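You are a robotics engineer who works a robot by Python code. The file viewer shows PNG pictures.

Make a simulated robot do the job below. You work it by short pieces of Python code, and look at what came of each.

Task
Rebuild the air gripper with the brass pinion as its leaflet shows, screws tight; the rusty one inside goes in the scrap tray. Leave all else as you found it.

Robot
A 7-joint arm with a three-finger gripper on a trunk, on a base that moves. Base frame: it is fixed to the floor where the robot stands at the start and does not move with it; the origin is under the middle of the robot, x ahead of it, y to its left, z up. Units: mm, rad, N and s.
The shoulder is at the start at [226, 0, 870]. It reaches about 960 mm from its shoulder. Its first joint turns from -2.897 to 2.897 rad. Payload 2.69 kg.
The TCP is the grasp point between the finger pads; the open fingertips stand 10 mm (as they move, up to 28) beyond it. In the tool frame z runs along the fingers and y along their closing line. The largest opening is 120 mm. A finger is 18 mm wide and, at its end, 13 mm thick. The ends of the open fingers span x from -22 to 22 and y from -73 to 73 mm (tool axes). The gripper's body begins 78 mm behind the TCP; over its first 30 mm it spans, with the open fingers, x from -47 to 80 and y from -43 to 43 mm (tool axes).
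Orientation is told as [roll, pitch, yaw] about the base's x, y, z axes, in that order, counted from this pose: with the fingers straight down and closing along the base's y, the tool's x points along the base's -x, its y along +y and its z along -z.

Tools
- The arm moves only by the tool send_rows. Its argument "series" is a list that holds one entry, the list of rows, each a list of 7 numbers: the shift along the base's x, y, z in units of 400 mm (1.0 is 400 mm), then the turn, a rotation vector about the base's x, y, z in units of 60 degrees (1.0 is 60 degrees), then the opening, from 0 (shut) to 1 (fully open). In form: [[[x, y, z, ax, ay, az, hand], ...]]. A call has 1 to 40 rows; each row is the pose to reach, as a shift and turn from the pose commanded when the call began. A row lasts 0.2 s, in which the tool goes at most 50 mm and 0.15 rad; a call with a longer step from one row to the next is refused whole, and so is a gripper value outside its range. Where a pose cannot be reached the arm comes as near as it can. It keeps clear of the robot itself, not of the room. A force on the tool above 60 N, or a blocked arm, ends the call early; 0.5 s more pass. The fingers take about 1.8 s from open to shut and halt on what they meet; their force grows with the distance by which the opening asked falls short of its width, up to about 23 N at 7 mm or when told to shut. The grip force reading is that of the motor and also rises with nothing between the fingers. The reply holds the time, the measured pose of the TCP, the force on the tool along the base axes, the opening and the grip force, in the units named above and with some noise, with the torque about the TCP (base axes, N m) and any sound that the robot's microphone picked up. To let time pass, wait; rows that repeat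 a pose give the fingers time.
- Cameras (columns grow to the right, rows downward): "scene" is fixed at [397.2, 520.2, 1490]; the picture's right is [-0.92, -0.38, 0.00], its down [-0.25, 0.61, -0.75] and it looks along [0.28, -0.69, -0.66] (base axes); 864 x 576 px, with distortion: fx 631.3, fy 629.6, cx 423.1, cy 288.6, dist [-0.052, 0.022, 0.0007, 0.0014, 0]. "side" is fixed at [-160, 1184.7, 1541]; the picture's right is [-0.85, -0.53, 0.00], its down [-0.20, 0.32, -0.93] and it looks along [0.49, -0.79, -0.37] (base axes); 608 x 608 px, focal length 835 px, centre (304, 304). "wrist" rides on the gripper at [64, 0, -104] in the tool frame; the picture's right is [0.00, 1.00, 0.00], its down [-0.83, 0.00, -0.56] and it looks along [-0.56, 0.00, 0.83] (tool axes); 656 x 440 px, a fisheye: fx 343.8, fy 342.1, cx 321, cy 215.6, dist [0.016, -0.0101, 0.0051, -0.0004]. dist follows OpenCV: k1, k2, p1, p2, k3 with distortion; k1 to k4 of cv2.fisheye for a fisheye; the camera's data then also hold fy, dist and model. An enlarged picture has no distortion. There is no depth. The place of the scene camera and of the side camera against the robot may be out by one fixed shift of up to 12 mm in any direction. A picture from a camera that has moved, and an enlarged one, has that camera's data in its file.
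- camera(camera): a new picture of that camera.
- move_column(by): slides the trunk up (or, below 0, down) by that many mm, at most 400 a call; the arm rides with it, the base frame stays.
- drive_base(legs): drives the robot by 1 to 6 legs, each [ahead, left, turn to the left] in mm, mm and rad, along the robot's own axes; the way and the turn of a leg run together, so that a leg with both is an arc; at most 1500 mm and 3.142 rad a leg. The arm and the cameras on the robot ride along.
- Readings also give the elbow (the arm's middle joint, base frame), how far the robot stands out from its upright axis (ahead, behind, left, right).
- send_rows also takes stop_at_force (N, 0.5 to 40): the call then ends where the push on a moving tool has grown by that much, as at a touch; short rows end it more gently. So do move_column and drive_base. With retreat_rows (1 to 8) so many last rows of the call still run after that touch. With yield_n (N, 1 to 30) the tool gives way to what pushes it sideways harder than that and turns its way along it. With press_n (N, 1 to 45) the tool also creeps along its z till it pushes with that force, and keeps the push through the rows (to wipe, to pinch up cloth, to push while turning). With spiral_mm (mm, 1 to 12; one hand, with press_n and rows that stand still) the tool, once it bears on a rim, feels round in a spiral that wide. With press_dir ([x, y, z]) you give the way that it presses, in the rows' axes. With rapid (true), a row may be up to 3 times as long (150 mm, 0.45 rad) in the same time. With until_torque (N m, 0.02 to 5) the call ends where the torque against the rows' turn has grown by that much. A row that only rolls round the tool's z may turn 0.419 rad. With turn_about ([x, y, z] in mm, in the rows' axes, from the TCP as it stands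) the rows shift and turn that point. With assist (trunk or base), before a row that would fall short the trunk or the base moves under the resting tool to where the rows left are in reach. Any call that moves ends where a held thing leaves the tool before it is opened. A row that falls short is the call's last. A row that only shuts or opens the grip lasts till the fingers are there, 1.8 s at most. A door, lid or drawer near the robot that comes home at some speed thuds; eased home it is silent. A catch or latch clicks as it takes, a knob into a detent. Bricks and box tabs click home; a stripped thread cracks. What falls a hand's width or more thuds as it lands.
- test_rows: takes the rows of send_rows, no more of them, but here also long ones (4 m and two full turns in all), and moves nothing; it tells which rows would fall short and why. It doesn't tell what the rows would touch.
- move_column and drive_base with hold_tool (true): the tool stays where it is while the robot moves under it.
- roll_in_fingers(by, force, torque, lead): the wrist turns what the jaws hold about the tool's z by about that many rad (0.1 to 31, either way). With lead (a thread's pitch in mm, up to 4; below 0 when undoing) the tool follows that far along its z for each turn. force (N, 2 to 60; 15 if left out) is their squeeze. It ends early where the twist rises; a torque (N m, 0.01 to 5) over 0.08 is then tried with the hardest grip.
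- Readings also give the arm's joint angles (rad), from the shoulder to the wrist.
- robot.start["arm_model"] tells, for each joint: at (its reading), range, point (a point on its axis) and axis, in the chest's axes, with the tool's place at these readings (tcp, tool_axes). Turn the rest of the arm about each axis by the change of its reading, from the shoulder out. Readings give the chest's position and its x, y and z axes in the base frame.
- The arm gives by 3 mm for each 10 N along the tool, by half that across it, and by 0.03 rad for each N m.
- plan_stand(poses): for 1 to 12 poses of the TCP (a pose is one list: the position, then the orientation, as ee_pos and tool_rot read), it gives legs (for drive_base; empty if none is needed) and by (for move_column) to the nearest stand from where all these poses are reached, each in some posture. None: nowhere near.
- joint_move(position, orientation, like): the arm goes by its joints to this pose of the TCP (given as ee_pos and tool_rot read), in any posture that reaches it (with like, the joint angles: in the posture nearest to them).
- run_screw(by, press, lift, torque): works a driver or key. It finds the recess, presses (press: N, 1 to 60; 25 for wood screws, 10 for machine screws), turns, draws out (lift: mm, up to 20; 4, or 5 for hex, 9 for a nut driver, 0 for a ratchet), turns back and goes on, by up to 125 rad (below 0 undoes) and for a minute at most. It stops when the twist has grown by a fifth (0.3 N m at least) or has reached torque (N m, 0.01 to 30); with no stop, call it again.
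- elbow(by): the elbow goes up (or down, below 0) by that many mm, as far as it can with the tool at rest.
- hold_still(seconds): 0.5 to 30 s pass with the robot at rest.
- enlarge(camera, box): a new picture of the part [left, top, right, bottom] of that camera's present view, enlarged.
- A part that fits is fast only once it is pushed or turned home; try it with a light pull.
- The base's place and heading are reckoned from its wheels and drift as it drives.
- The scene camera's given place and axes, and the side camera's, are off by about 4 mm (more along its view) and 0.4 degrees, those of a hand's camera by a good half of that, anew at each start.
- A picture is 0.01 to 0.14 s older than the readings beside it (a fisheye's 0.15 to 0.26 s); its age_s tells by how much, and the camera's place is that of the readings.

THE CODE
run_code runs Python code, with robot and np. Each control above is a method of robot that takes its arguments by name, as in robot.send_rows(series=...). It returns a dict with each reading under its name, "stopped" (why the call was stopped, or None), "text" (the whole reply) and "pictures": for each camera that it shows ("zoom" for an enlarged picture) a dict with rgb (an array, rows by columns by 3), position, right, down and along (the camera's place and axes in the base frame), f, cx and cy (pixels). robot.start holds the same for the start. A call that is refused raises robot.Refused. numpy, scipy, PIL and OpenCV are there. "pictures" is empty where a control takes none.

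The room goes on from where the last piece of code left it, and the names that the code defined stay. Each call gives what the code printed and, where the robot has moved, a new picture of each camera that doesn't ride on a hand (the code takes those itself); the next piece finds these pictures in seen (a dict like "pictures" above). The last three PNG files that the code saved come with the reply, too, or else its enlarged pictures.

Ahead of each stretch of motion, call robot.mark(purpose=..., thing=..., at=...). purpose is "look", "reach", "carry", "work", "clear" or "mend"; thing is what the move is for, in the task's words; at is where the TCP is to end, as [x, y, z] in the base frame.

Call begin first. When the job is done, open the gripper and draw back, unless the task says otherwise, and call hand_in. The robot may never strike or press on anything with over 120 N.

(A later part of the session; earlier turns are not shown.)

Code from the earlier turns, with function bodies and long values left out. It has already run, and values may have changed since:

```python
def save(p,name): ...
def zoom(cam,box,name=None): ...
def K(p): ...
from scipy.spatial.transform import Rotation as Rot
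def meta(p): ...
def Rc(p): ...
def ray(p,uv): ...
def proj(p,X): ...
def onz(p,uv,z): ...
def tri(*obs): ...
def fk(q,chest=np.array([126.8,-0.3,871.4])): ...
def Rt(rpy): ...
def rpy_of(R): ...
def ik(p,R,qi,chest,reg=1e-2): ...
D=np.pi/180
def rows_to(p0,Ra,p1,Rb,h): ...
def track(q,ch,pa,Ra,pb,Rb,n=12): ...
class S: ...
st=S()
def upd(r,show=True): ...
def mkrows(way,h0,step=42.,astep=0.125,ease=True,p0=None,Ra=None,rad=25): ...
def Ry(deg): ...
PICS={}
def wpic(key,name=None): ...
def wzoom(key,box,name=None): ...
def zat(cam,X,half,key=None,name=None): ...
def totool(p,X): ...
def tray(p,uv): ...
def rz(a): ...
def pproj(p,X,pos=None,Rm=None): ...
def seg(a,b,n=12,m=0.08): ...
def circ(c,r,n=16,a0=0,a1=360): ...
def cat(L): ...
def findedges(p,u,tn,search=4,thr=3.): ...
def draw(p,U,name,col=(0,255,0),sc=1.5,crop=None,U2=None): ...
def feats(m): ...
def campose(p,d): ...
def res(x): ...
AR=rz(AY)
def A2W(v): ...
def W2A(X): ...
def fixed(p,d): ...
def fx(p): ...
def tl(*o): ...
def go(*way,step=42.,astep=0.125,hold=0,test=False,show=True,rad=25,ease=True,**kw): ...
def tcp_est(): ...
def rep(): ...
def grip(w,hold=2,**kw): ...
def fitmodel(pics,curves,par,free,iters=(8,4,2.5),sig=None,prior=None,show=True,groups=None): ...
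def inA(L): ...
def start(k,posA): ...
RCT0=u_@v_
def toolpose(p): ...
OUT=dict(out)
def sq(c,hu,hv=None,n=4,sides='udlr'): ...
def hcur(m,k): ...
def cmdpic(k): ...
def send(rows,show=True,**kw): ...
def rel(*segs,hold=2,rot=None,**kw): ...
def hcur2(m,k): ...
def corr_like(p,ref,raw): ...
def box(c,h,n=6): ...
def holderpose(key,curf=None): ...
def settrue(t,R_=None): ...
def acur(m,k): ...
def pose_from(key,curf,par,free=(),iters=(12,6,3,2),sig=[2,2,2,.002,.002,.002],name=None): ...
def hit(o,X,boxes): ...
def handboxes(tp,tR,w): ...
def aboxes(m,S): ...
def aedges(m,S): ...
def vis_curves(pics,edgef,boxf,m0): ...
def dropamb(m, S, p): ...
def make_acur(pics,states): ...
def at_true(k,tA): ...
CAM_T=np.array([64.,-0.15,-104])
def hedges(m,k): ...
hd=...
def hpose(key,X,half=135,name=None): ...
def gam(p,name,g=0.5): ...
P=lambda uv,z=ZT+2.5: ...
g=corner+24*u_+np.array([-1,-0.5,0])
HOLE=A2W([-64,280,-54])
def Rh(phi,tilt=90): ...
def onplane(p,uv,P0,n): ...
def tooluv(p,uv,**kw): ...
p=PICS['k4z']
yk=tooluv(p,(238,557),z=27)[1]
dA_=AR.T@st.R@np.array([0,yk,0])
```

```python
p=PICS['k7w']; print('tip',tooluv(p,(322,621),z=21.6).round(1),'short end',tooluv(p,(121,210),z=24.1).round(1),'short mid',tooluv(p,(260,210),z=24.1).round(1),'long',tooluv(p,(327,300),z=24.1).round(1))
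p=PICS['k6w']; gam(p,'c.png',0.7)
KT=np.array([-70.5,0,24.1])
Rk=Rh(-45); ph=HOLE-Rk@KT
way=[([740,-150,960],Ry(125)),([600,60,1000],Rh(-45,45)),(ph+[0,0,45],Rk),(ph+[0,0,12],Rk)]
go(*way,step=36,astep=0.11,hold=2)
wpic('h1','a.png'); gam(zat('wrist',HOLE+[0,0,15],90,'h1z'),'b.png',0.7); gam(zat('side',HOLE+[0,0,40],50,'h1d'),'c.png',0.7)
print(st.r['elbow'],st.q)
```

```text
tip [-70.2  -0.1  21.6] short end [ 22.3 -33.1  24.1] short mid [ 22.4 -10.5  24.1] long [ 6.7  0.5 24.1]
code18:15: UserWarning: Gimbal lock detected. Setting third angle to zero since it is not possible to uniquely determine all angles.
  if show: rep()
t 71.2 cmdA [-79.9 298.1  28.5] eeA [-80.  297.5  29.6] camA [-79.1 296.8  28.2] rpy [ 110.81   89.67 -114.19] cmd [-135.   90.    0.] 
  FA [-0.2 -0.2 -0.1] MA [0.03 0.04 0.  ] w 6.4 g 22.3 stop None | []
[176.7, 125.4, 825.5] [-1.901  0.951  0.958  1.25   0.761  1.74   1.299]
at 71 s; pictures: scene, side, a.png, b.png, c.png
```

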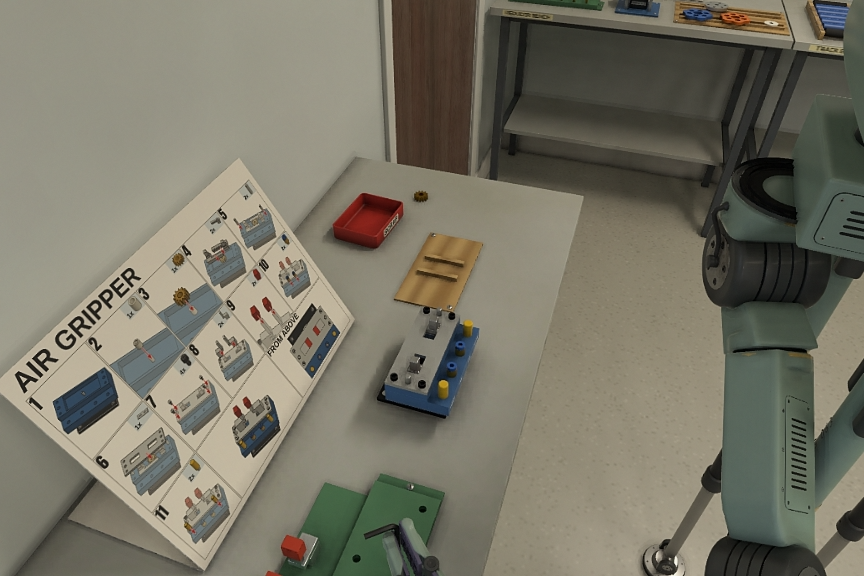

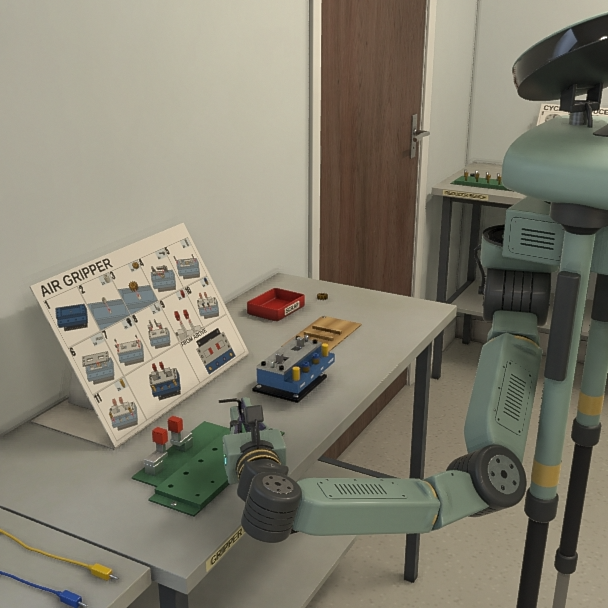

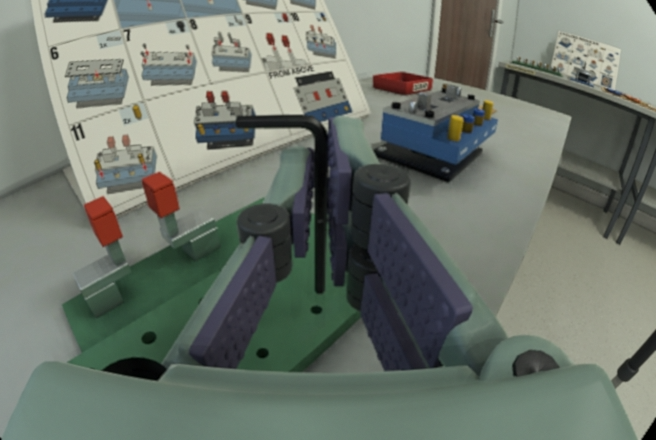

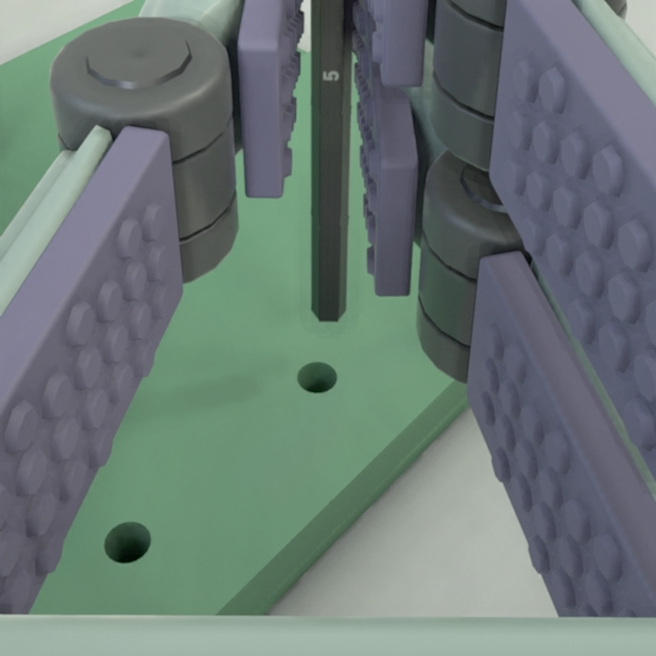

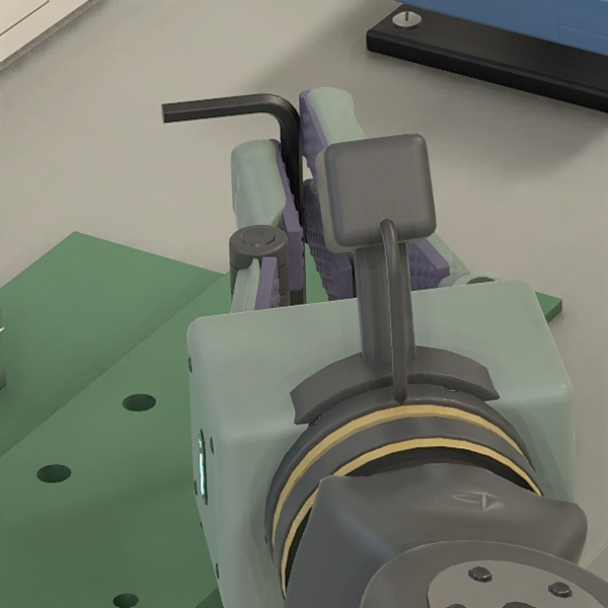

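```python
import warnings; warnings.filterwarnings('ignore')
wzoom('h1w',[110,150,420,380]); zat('scene',HOLE+[0,0,35],40,'h1s')
def hedges2(m,k):
    X,T=hedges(m,k); X2,T2=inA([seg([m['eu'],200,m['zh']],[m['eu'],400,m['zh']],40)])
    return np.vstack([X[:120],X2]),np.vstack([T[:120],T2])
print(W2A(onz(cmdpic('h1z'),(330,497),812.2)),W2A(onz(cmdpic('h1z'),(317,377),812.2)),W2A(onz(cmdpic('h1z'),(127,542),812.2)))
print(W2A(onz(OUT['w11z'],(600,372),812.2)),W2A(onz(OUT['w11z'],(585,372),812.2)))
gam(PICS['h1w'],'a.png',0.7); gam(PICS['h1s'],'b.png',0.7)
```

```text
[-81.06052104 299.07303077 -54.        ] [-64.6378555  283.79810092 -54.        ] [-64.49256147 323.68014589 -54.        ]
Traceback (most recent call last):
  File "code44", line 8, in <module>
    print(W2A(onz(OUT['w11z'],(600,372),812.2)),W2A(onz(OUT['w11z'],(585,372),812.2)))
                  ~~~^^^^^^^^
KeyError: 'w11z'
at 71 s; pictures: 257_zoom.png, 259_zoom.png
```

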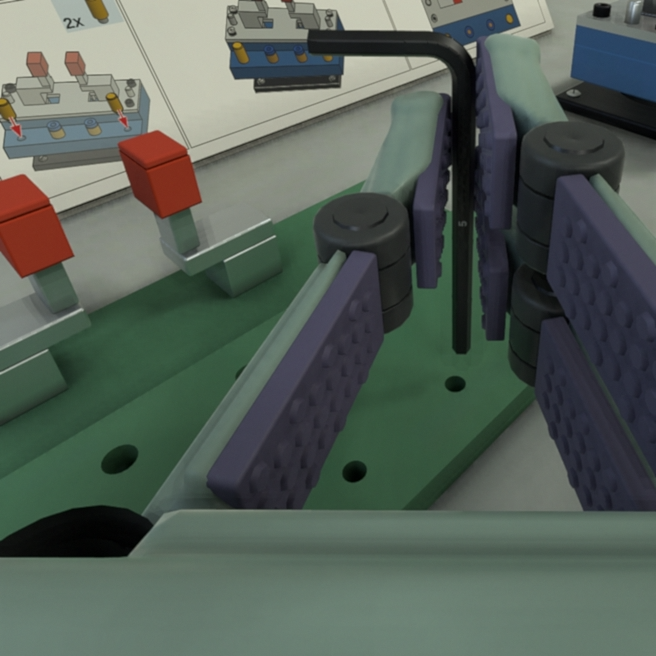

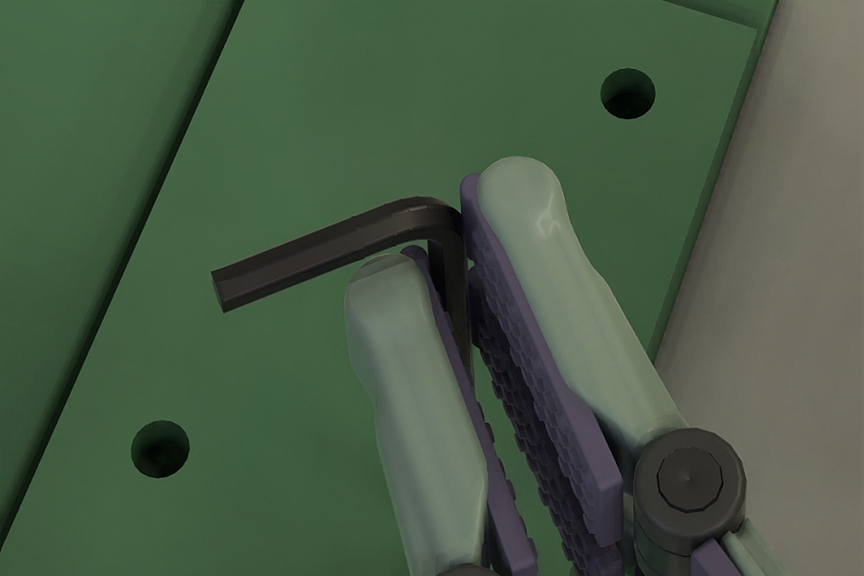

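```python
print(W2A(onz(OUT['w12z'],(600,457),812.2)),W2A(onz(OUT['w6z'],(635,557),812.2)), W2A(onz(OUT['sC'],(814,208),812.2)), W2A(onz(OUT['sC'],(510,116),812.2)))
def hc3(m,k):
    sm=lambda i,n=16:circ([m['u1'],m['v0']+40*i,m['zh']],m['rs'] if i>=0 else m['rl'],n); lg=lambda i,n=16:circ([m['u2'],m['v0']+40*i,m['zh']],m['rl'],n)
    if k=='h1z': L=[sm(0,24),sm(1,24),seg([m['eu'],275,m['zh']],[m['eu'],320,m['zh']],16)]
    if k=='h1w': L=[sm(0),sm(1),lg(2),seg([m['eu'],275,m['zh']],[m['eu'],320,m['zh']],10)]
    if k=='h1s': L=[sm(-2,24),lg(0,24),seg([m['eu'],190,m['zh']],[m['eu'],250,m['zh']],10)]
    if k=='sC': L=[sm(-2),sm(-1),sm(0),lg(0),seg([m['eu'],190,m['zh']],[m['eu'],280,m['zh']],16)]
    return inA(L)
hd['eu']=-80.
def shifted(k,d):
    p=cmdpic(k); p['position']=p['position']+AR@np.array(d,float); return p
def like(k,ref):
    q=dict(PICS[k]); q['position']=ref['position'].copy(); q['right'],q['down'],q['along']=Rc(ref); return q
pics={'h1z':shifted('h1z',[0.6,-3.8,0]),'h1w':shifted('h1w',[0.6,-3.8,0]),'h1s':like('h1s',OUT['sC']),'sC':OUT['sC']}
hd,out=fitmodel(pics,hc3,hd,['eu'],iters=(8,5,3,2),groups={'h1z':0,'h1w':0,'h1s':1,'sC':1},sig=[3,3,3,.002,.002,.002])
t,R_=toolpose(out['h1z']); print('TRUE',W2A(t).round(2),'cmd',W2A(st.cp).round(2),'rot err deg',(Rot.from_matrix(R_@st.cR.T).as_rotvec()/D).round(2))
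X,e=tri((out['h1w'],(310,41)),(out['h1s'],(219,291))); print('short end in tool',(R_.T@(X-t)).round(2),e)
print('hole in tool',(R_.T@(HOLE-t)).round(2))
p=out['h1z']; print('tip near edge',tooluv(p,(328,321),z=21.6).round(2))
draw(out['h1w'],out['h1w']['U'],'a.png'); draw(out['h1s'],out['h1s']['U'],'b.png',U2=pproj(out['h1s'],[t+R_@np.array([x,y,24.1]) for x,y in [(22.4,-33),(22.4,-20),(22.4,-10),(10,0.3),(0,0.3),(-10,0.3),(-20,0.3),(-30,0.3)]]))
```

```text
[-83.3113135  291.51579037 -54.        ] [-82.34246126 404.32897121 -54.        ] [-80.88728222 181.9470074  -54.        ] [  1.58808074 182.24104622 -54.        ]
h1z n 64 / 64 med px 0.31 corr [-1.387e-01  6.158e-01  6.300e-03  3.500e-03 -8.000e-04 -6.000e-04]
h1w n 58 / 58 med px 0.17 corr [-1.387e-01  6.158e-01  6.300e-03  3.500e-03 -8.000e-04 -6.000e-04]
h1s n 57 / 58 med px 0.42 corr [-3.899e-01 -1.308e-01  1.132e-01 -1.000e-04  3.000e-04 -6.000e-04]
sC n 80 / 80 med px 0.23 corr [-3.899e-01 -1.308e-01  1.132e-01 -1.000e-04  3.000e-04 -6.000e-04]
{'eu': -81.008}
TRUE [-79.1  295.    28.75] cmd [-79.94 298.08  28.5 ] rot err deg [-0.42  0.06  0.2 ]
short end in tool [ 23.25 -32.48  21.98] [0.2, 0.2]
hole in tool [-82.84  -1.83  20.87]
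tip near edge [-7.059e+01 -2.000e-02  2.160e+01]
at 71 s; pictures: a.png, b.png
```

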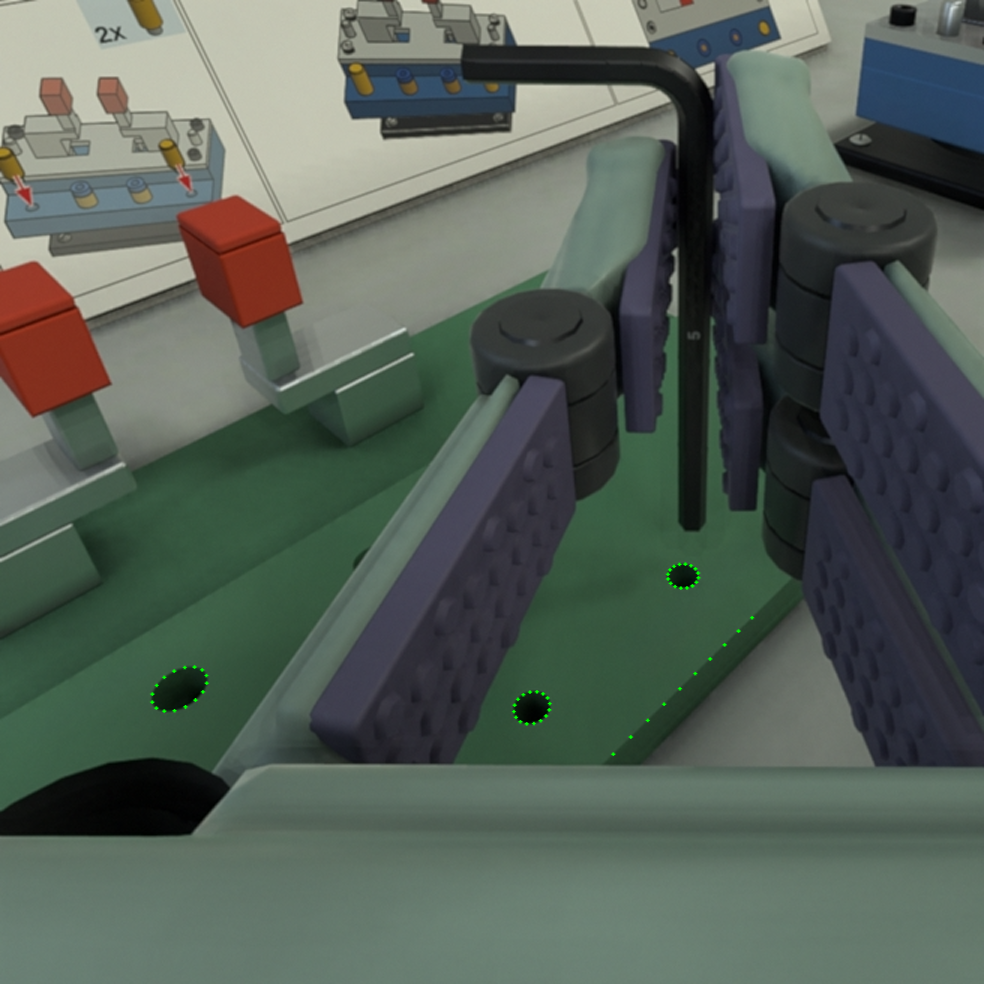

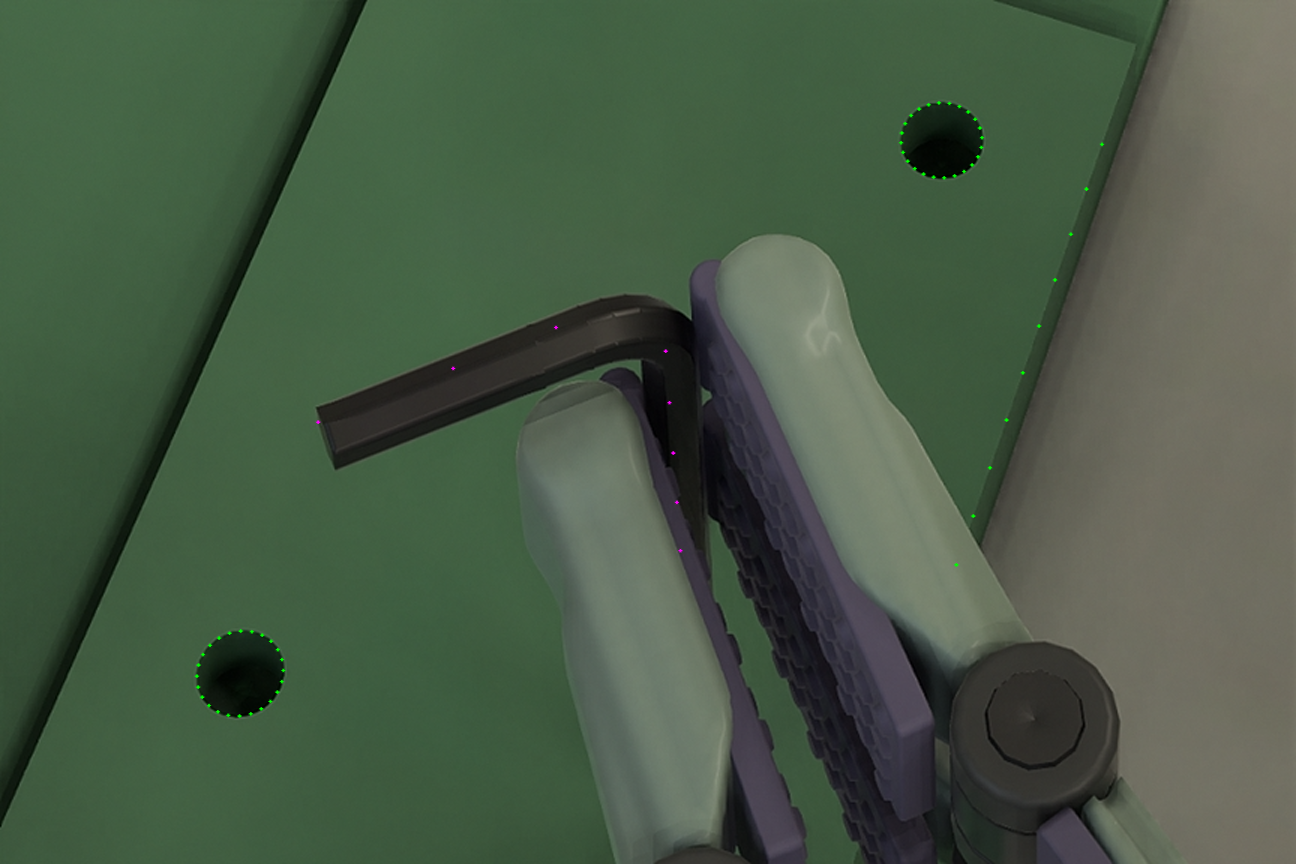

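```python
OUT.update(out); settrue(t,R_)
KT=np.array([-69.6,0,23.1])
d=AR.T@(HOLE-(t+R_@KT)); print(d)
rel(([d[0],d[1],d[2]+5],4),([d[0],d[1],d[2]+1.5],2),stop_at_force=3)
gam(zat('wrist',HOLE,22,'h2z'),'a.png',0.6); wzoom('h2w',[110,150,420,380])
pics={'h1w':cmdpic('h2w')}
_,out=fitmodel(pics,hc3,hd,[],iters=(8,5,3,2),sig=[2,2,2,.002,.002,.002])
t,R_=toolpose(out['h1w']); print('TRUE',W2A(t).round(2),'tip rel hole',(AR.T@(t+R_@KT-HOLE)).round(2),'hole in tool',(R_.T@(HOLE-t)).round(2))
```

```text
[ -0.1277579    2.78580682 -13.25390189]
t 72.8 cmdA [-79.2 297.8  17. ] eeA [-80.  302.1  18.3] camA [-80.3 300.8  17.2] rpy [ 104.16   89.67 -120.84] cmd [126.2   89.57 -98.6 ] 
  FA [ 0.1  0.  -0.3] MA [ 0.01 -0.   -0.01] w 6.4 g 22.5 stop None | []
h1w n 54 / 58 med px 0.07 corr [-6.2360e-01  1.1495e+00 -6.2230e-01 -1.0000e-04 -2.0000e-04  3.0000e-04]
TRUE [-79.48 299.16  16.47] tip rel hole [-0.28  1.56  0.92] hole in tool [-70.53   0.82  24.44]
at 73 s; pictures: scene, side, a.png
```

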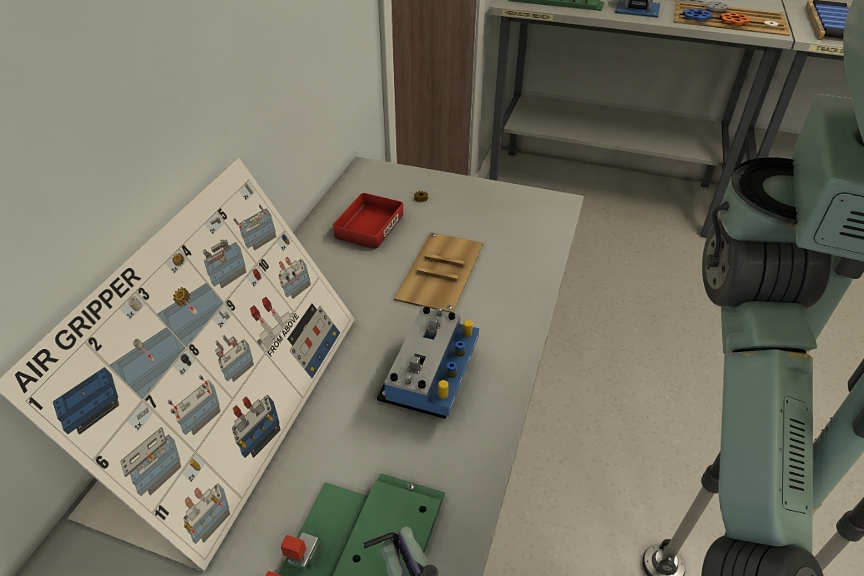

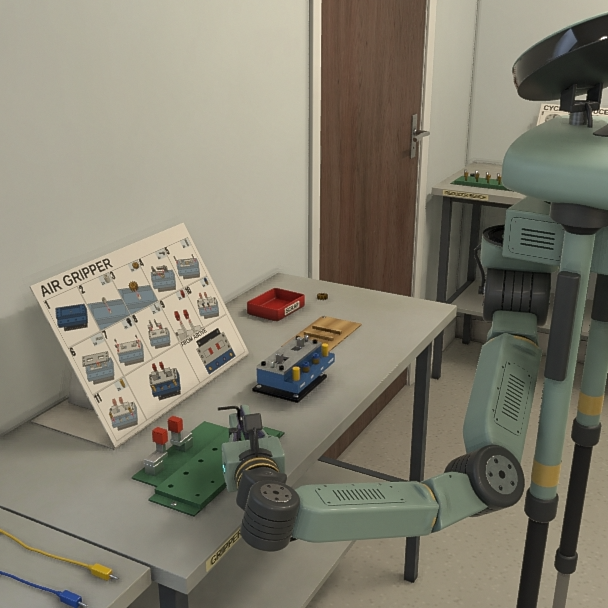

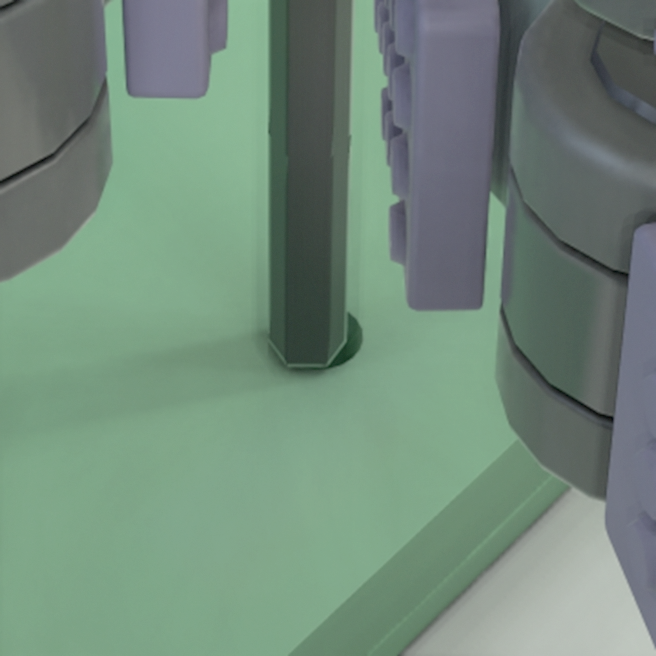

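```python
settrue(t,R_)
rel(([0.28,-1.5,0.2],1),hold=2)
def keyhole(tag):
    gam(zat('wrist',HOLE,22,tag+'z'),'a.png',0.6); wzoom(tag+'w',[110,150,420,380])
    _,out=fitmodel({'h1w':cmdpic(tag+'w')},hc3,hd,[],iters=(8,5,3,2),sig=[2,2,2,.002,.002,.002])
    t,R_=toolpose(out['h1w']); print('TRUE',W2A(t).round(2),'tip rel hole',(AR.T@(t+R_@KT-HOLE)).round(2),'hole in tool',(R_.T@(HOLE-t)).round(2)); return t,R_
t,R_=keyhole('h3')
```

```text
t 73.7 cmdA [-79.2 297.7  16.7] eeA [-80.9 300.3  17.3] camA [-79.2 298.3  16.8] rpy [ 104.39   89.67 -120.61] cmd [ 117.67   89.71 -107.18] 
  FA [-0.   0.1 -0.1] MA [ 0.01 -0.    0.01] w 6.4 g 23.0 stop None | []
h1w n 55 / 58 med px 0.08 corr [ 3.383e-01 -5.602e-01 -2.632e-01 -7.000e-04  2.000e-04  1.000e-04]
TRUE [-78.71 297.26  16.39] tip rel hole [ 0.39 -0.35  0.82] hole in tool [-7.042e+01  6.000e-02  2.258e+01]
at 74 s; pictures: scene, side, a.png
```

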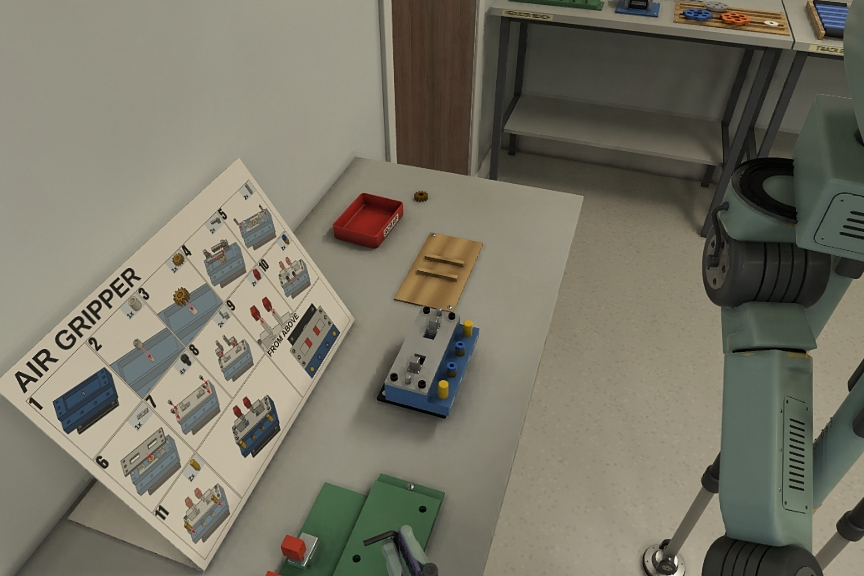

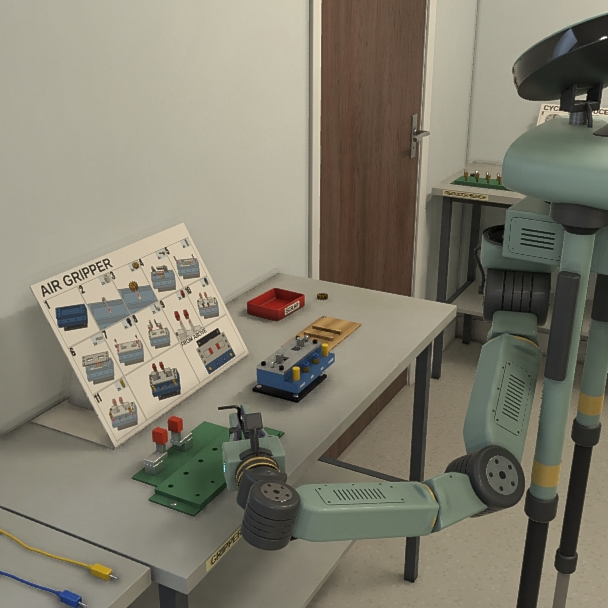

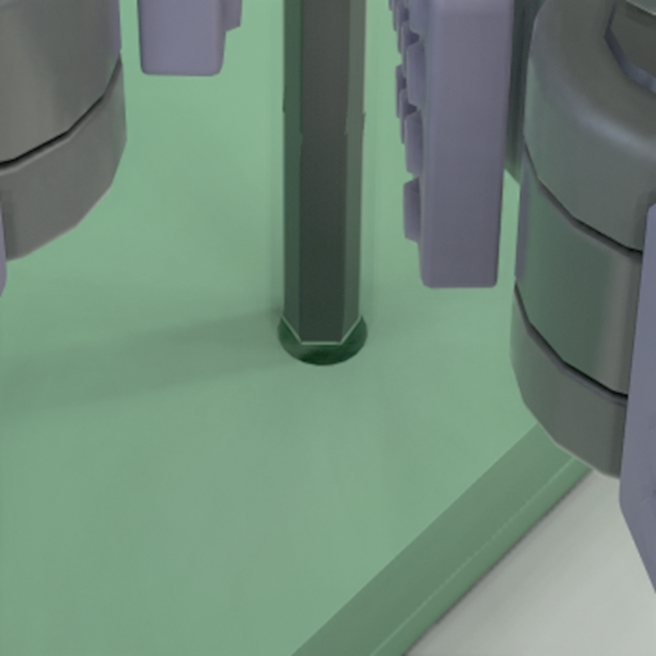

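```python
settrue(t,R_)
rel(([-0.25,0.12,-3],0.8),([-0.25,0.0,-14],1.4),stop_at_force=3,hold=0)
t,R_=keyhole('h4'); gam(zat('side',HOLE+[0,0,40],70,'h4d'),'c.png',0.7)
```

```text
t 76.3 cmdA [-80.  299.    8.8] eeA [-81.  299.3   9.9] camA [-79.  298.7   7.6] rpy [ 115.85   89.73 -109.09] cmd [ 115.85   89.73 -109.09] 
  FA [ 0.9 -0.3  0.6] MA [-0.   -0.02  0.02] w 6.4 g 22.6 stop stopped in row 10: the force on the tool changed by as much as was asked; the commanded pose now lies on the row's line, as far along as the tool got | ["stopped in row 10: the force on the tool changed by as much as was asked; the commanded pose now lies on the row's line, as far along as the tool got"]
h1w n 50 / 58 med px 0.07 corr [ 1.5890e-01 -1.8202e+00 -1.4068e+00  2.0000e-04 -4.0000e-04 -3.0000e-04]
TRUE [-79.75 297.19   7.56] tip rel hole [-0.44 -0.48 -7.94] hole in tool [-61.65  -0.63  23.06]
at 76 s; pictures: scene, side, a.png, c.png
```

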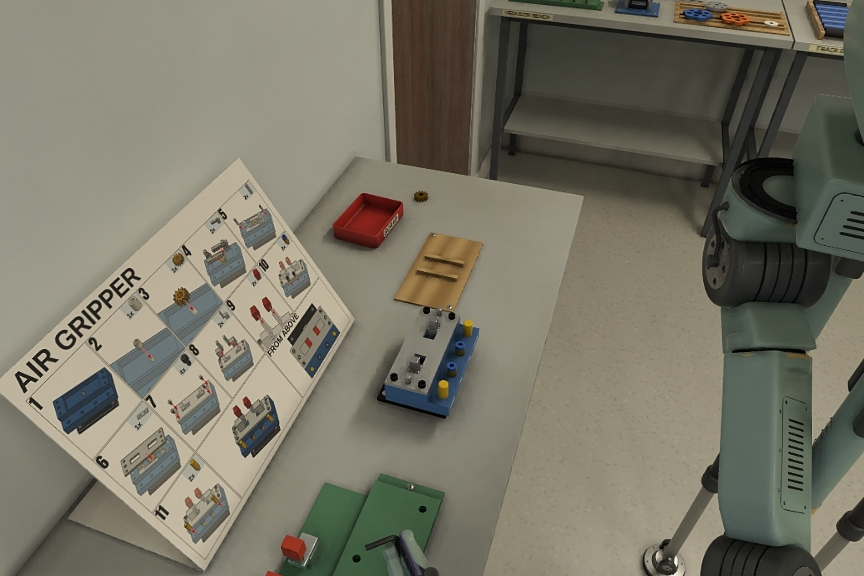

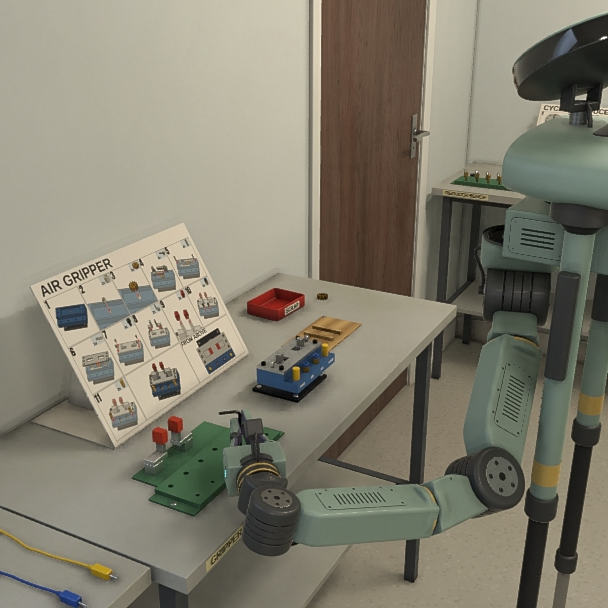

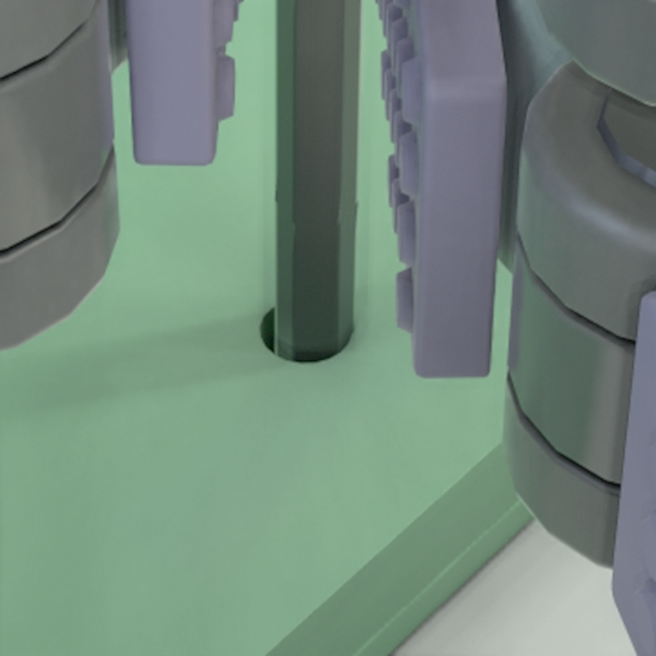

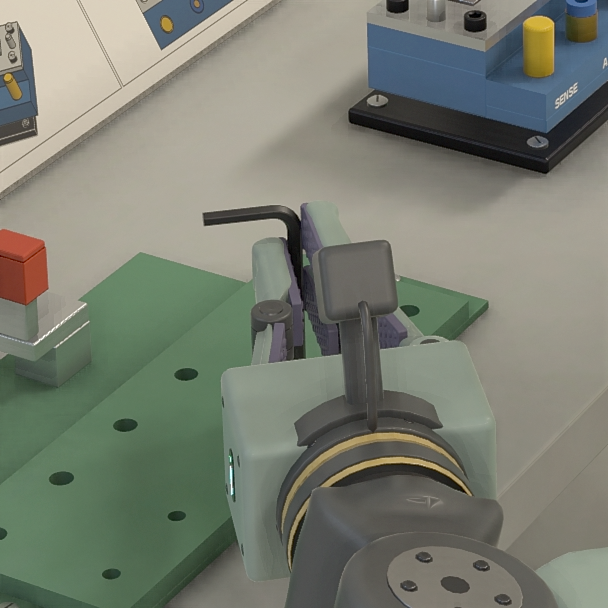

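```python
settrue(t,R_); KEYH=(t.copy(),R_.copy())
robot.mark(purpose='clear',thing='hex key standing in the holder',at=list(t-30*R_[:,2]))
send([[0,0,0,0,0,0,w_/120] for w_ in (10,13.5,17,20.5,24,27.5,31,31,31)])
gam(zat('wrist',HOLE+[0,0,45],125,'h5z'),'a.png',0.7); gam(zat('scene',HOLE+[0,0,45],50,'h5s'),'b.png',0.7)
```

```text
t 78.2 cmdA [-79.8 297.2   7.6] eeA [-81.  299.3   9.8] camA [-79.  298.7   7.5] rpy [ 116.88   89.73 -108.06] cmd [136.48  89.68 -88.37] 
  FA [0. 0. 0.] MA [-0.02  0.01  0.  ] w 31.0 g 0.0 stop None | []
at 78 s; pictures: scene, side, a.png, b.png
```

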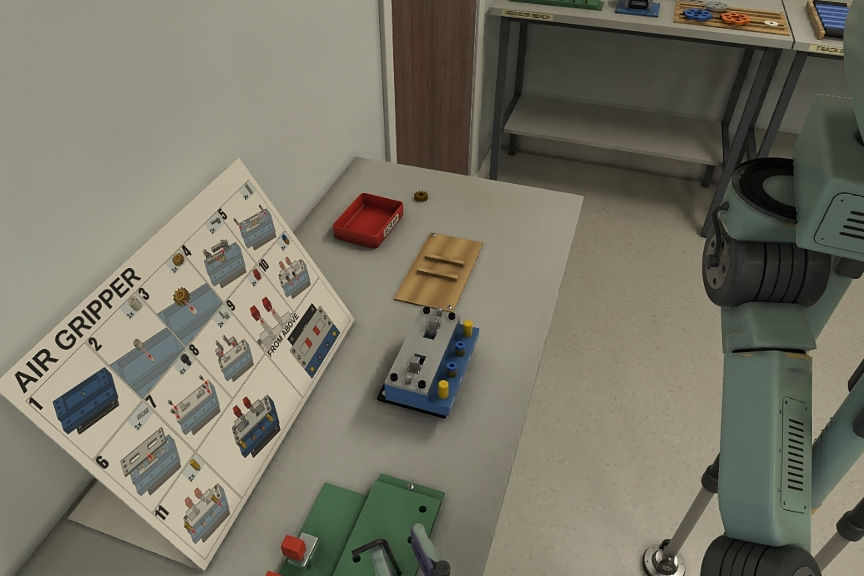

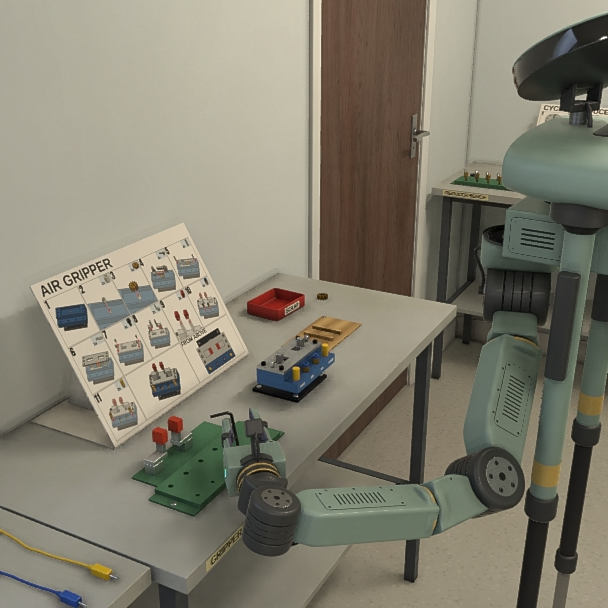

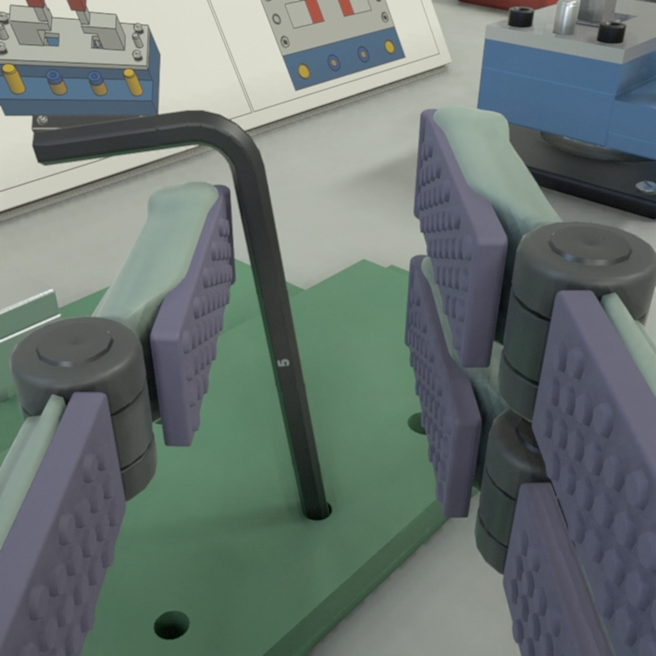

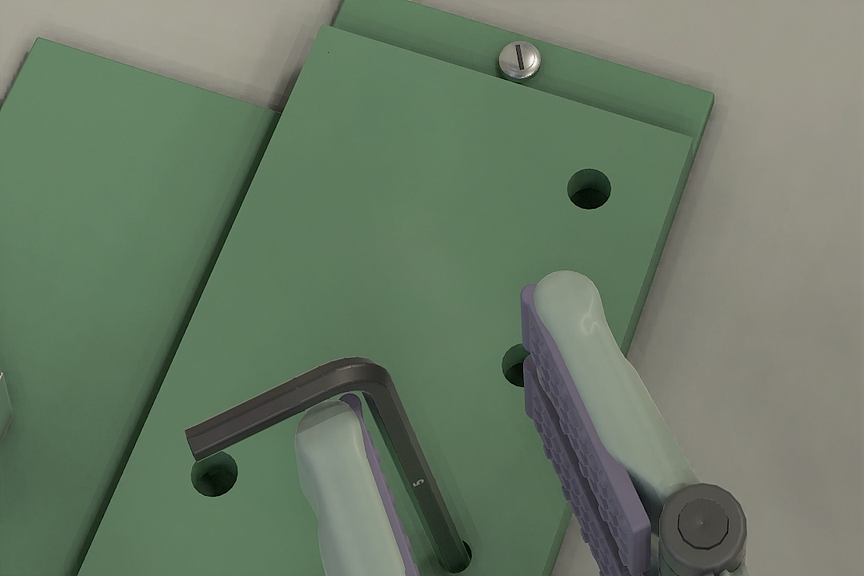

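```python
gam(zat('wrist',st.cp+st.R@np.array([8,-14,24]),24,'h6z'),'a.png',0.6); gam(zat('scene',st.cp+st.R@np.array([8,-14,24]),16,'h6s'),'b.png',0.6)
p=PICS['h5z']; print(tooluv(p,(252,215),z=23.1).round(1),tooluv(p,(314,500),z=23.1).round(1),tooluv(p,(283,362),z=20.6).round(1))
```

```text
[  6.6 -11.6  23.1] [-58.9  -1.2  23.1] [-21.6  -6.9  20.6]
at 78 s; pictures: a.png, b.png
```

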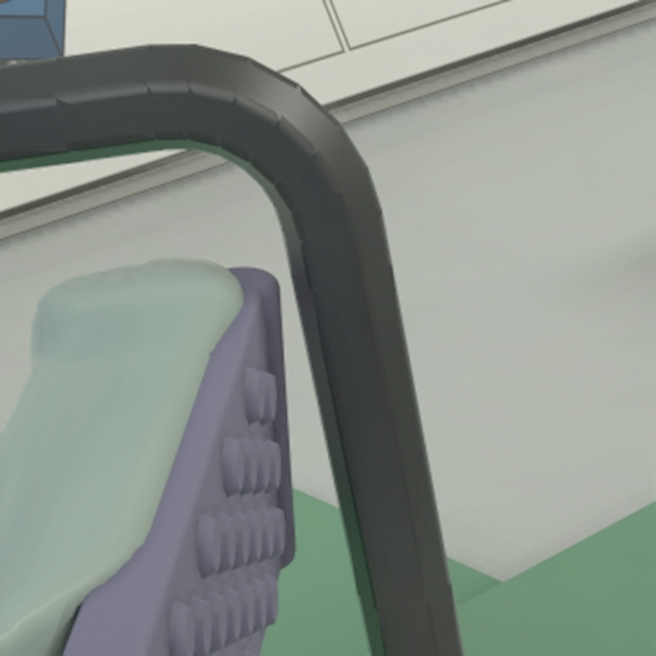

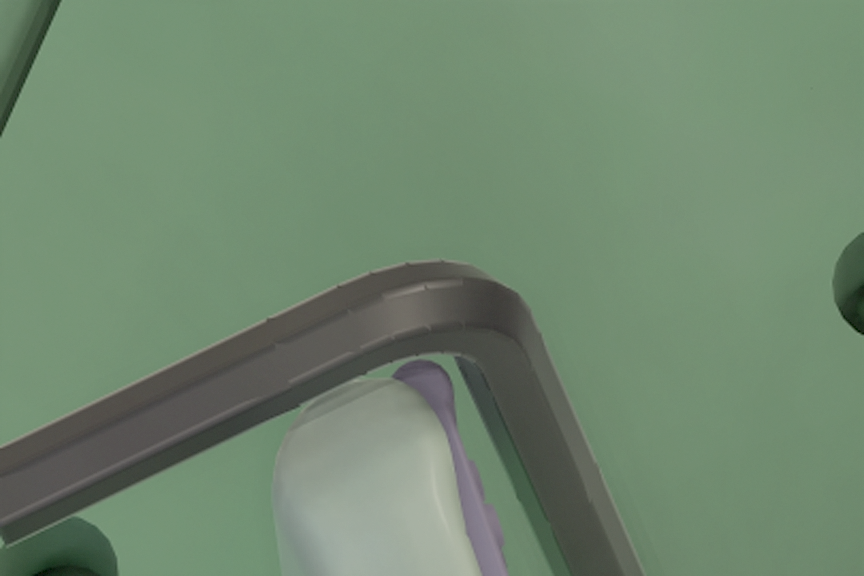

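```python
send([[0,0,0,0,0,0,w_/120] for w_ in (34.5,38,38,38,38)])
gam(zat('wrist',HOLE+[0,0,45],125,'h7z'),'a.png',0.7)
```

```text
t 79.4 cmdA [-79.8 297.2   7.6] eeA [-81.  299.3   9.8] camA [-79.  298.7   7.5] rpy [ 117.23   89.73 -107.66] cmd [136.48  89.68 -88.37] 
  FA [ 0.  -0.3 -0. ] MA [ 0.    0.01 -0.02] w 37.9 g 0.1 stop None | []
at 79 s; pictures: scene, side, a.png
```

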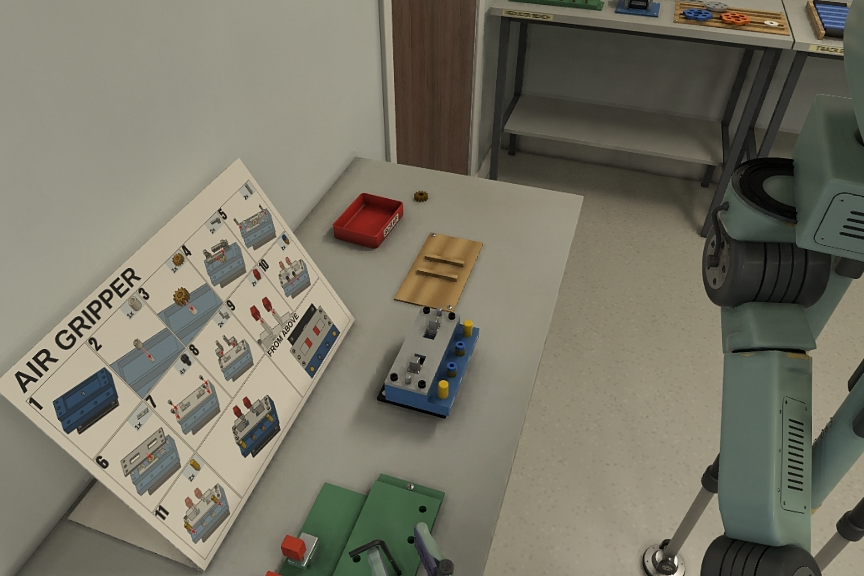

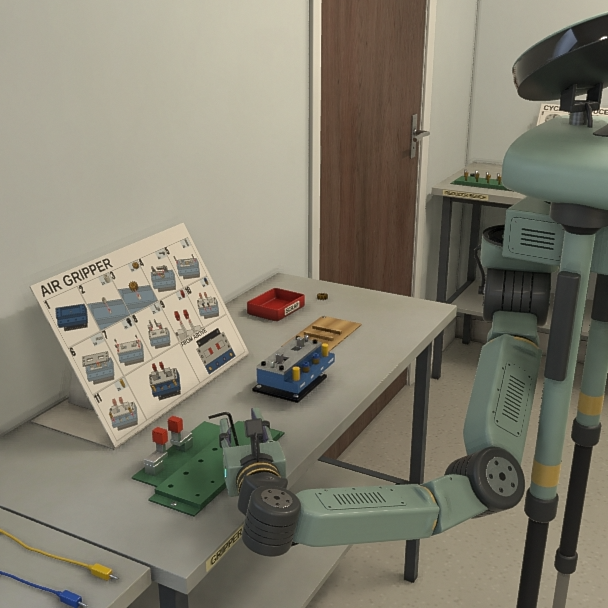

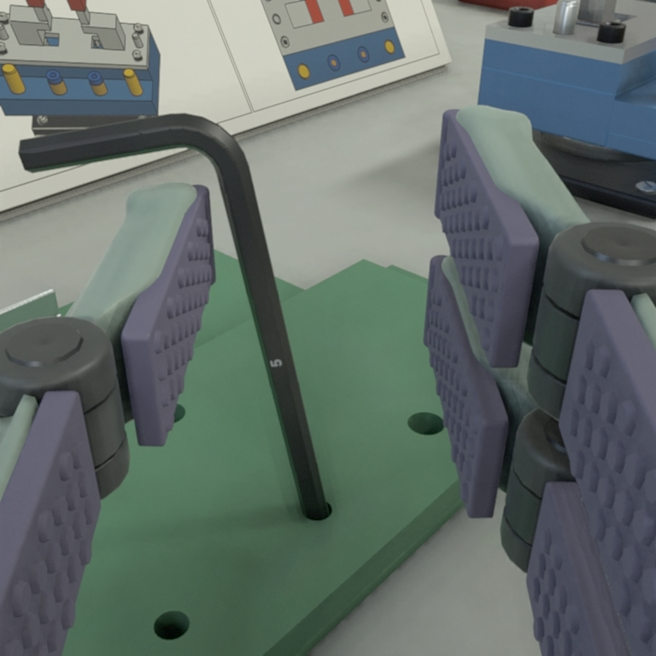

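```python
gam(zat('wrist',st.cp+st.R@np.array([8,-16,24]),30,'h8z'),'a.png',0.6)
upd(robot.hold_still(seconds=2),False)
gam(zat('wrist',st.cp+st.R@np.array([8,-16,24]),30,'h9z'),'b.png',0.6)
gam(zat('scene',HOLE+[0,0,45],50,'h9s'),'c.png',0.7); zat('wrist',HOLE+[0,0,45],125,'h9w')
```

```text
at 81 s; pictures: scene, side, a.png, b.png, c.png
```

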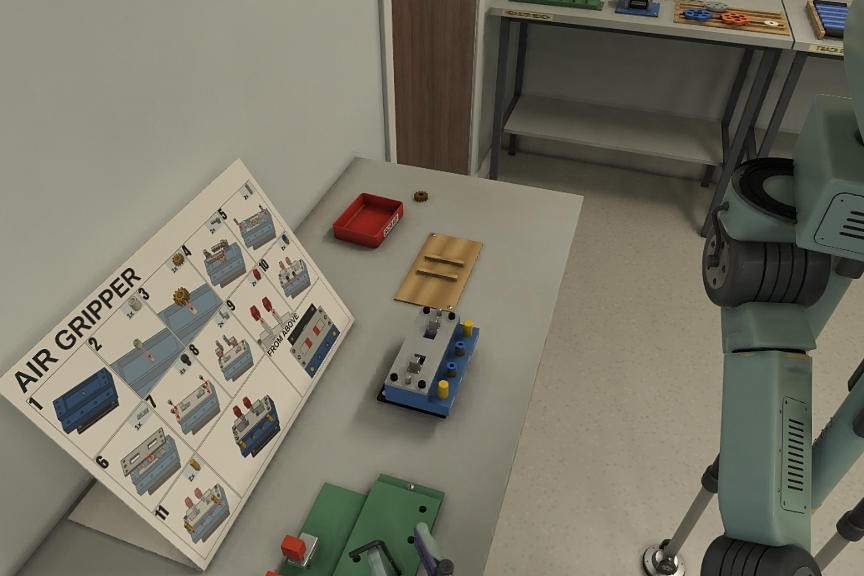

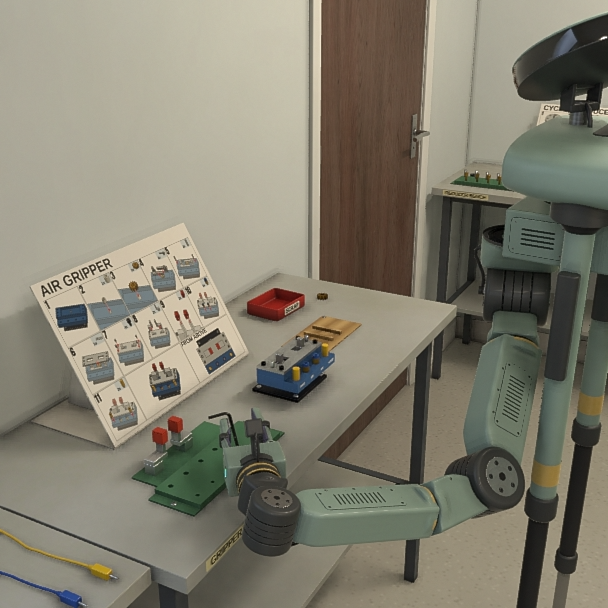

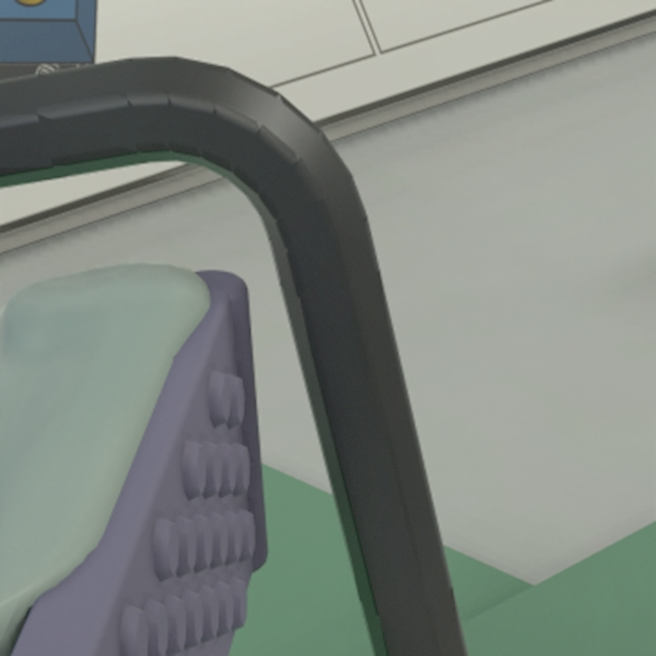

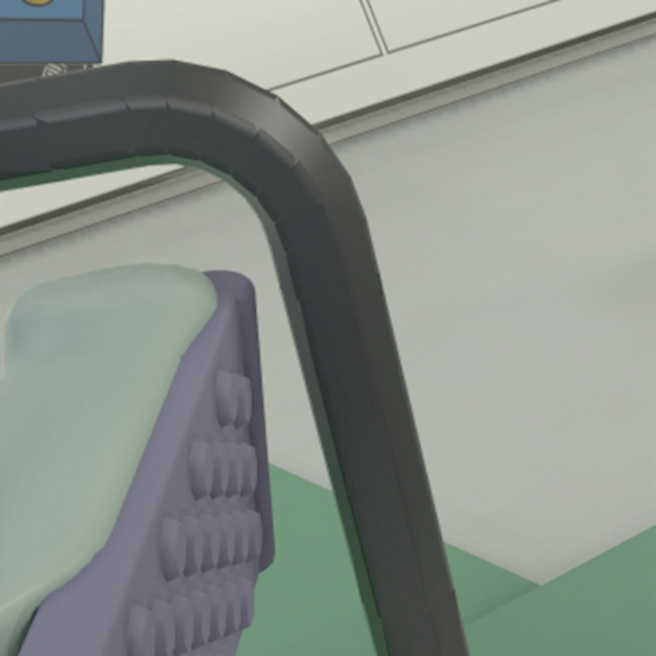

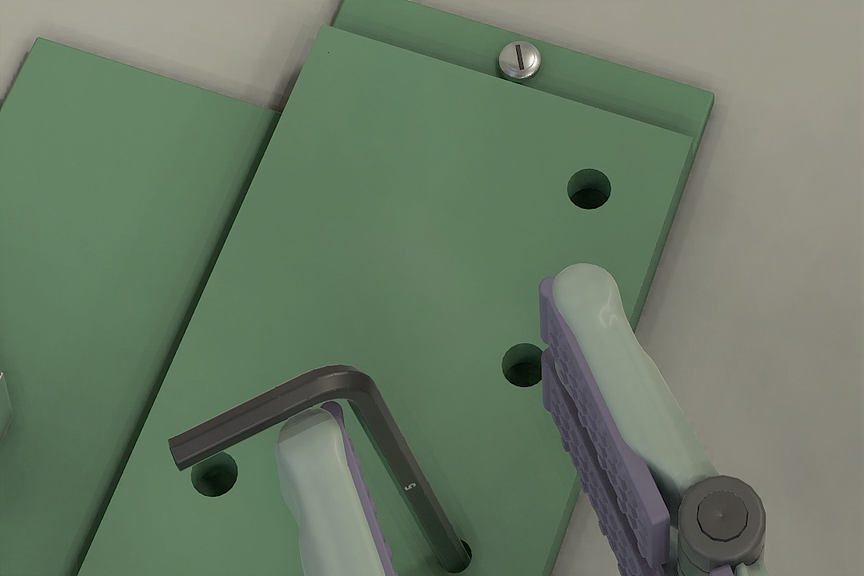

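```python
def keyedge():
    p=zoom('wrist',[255,110,315,170]); im=np.asarray(p['rgb']).astype(float).mean(2)
    out=[]
    for row in (300,450):
        r_=im[row-3:row+4].mean(0); i=np.where(r_<50)[0]; out.append(i.max() if len(i) else None)
    return out,p
e,p=keyedge(); print(e); gam(p,'a.png')
for i in range(2):
    upd(robot.hold_still(seconds=2),False); e,p=keyedge(); print(e)
gam(p,'b.png')
```

```text
[np.int64(355), np.int64(395)]
[np.int64(354), np.int64(395)]
[np.int64(355), np.int64(395)]
at 85 s; pictures: scene, side, a.png, b.png
```

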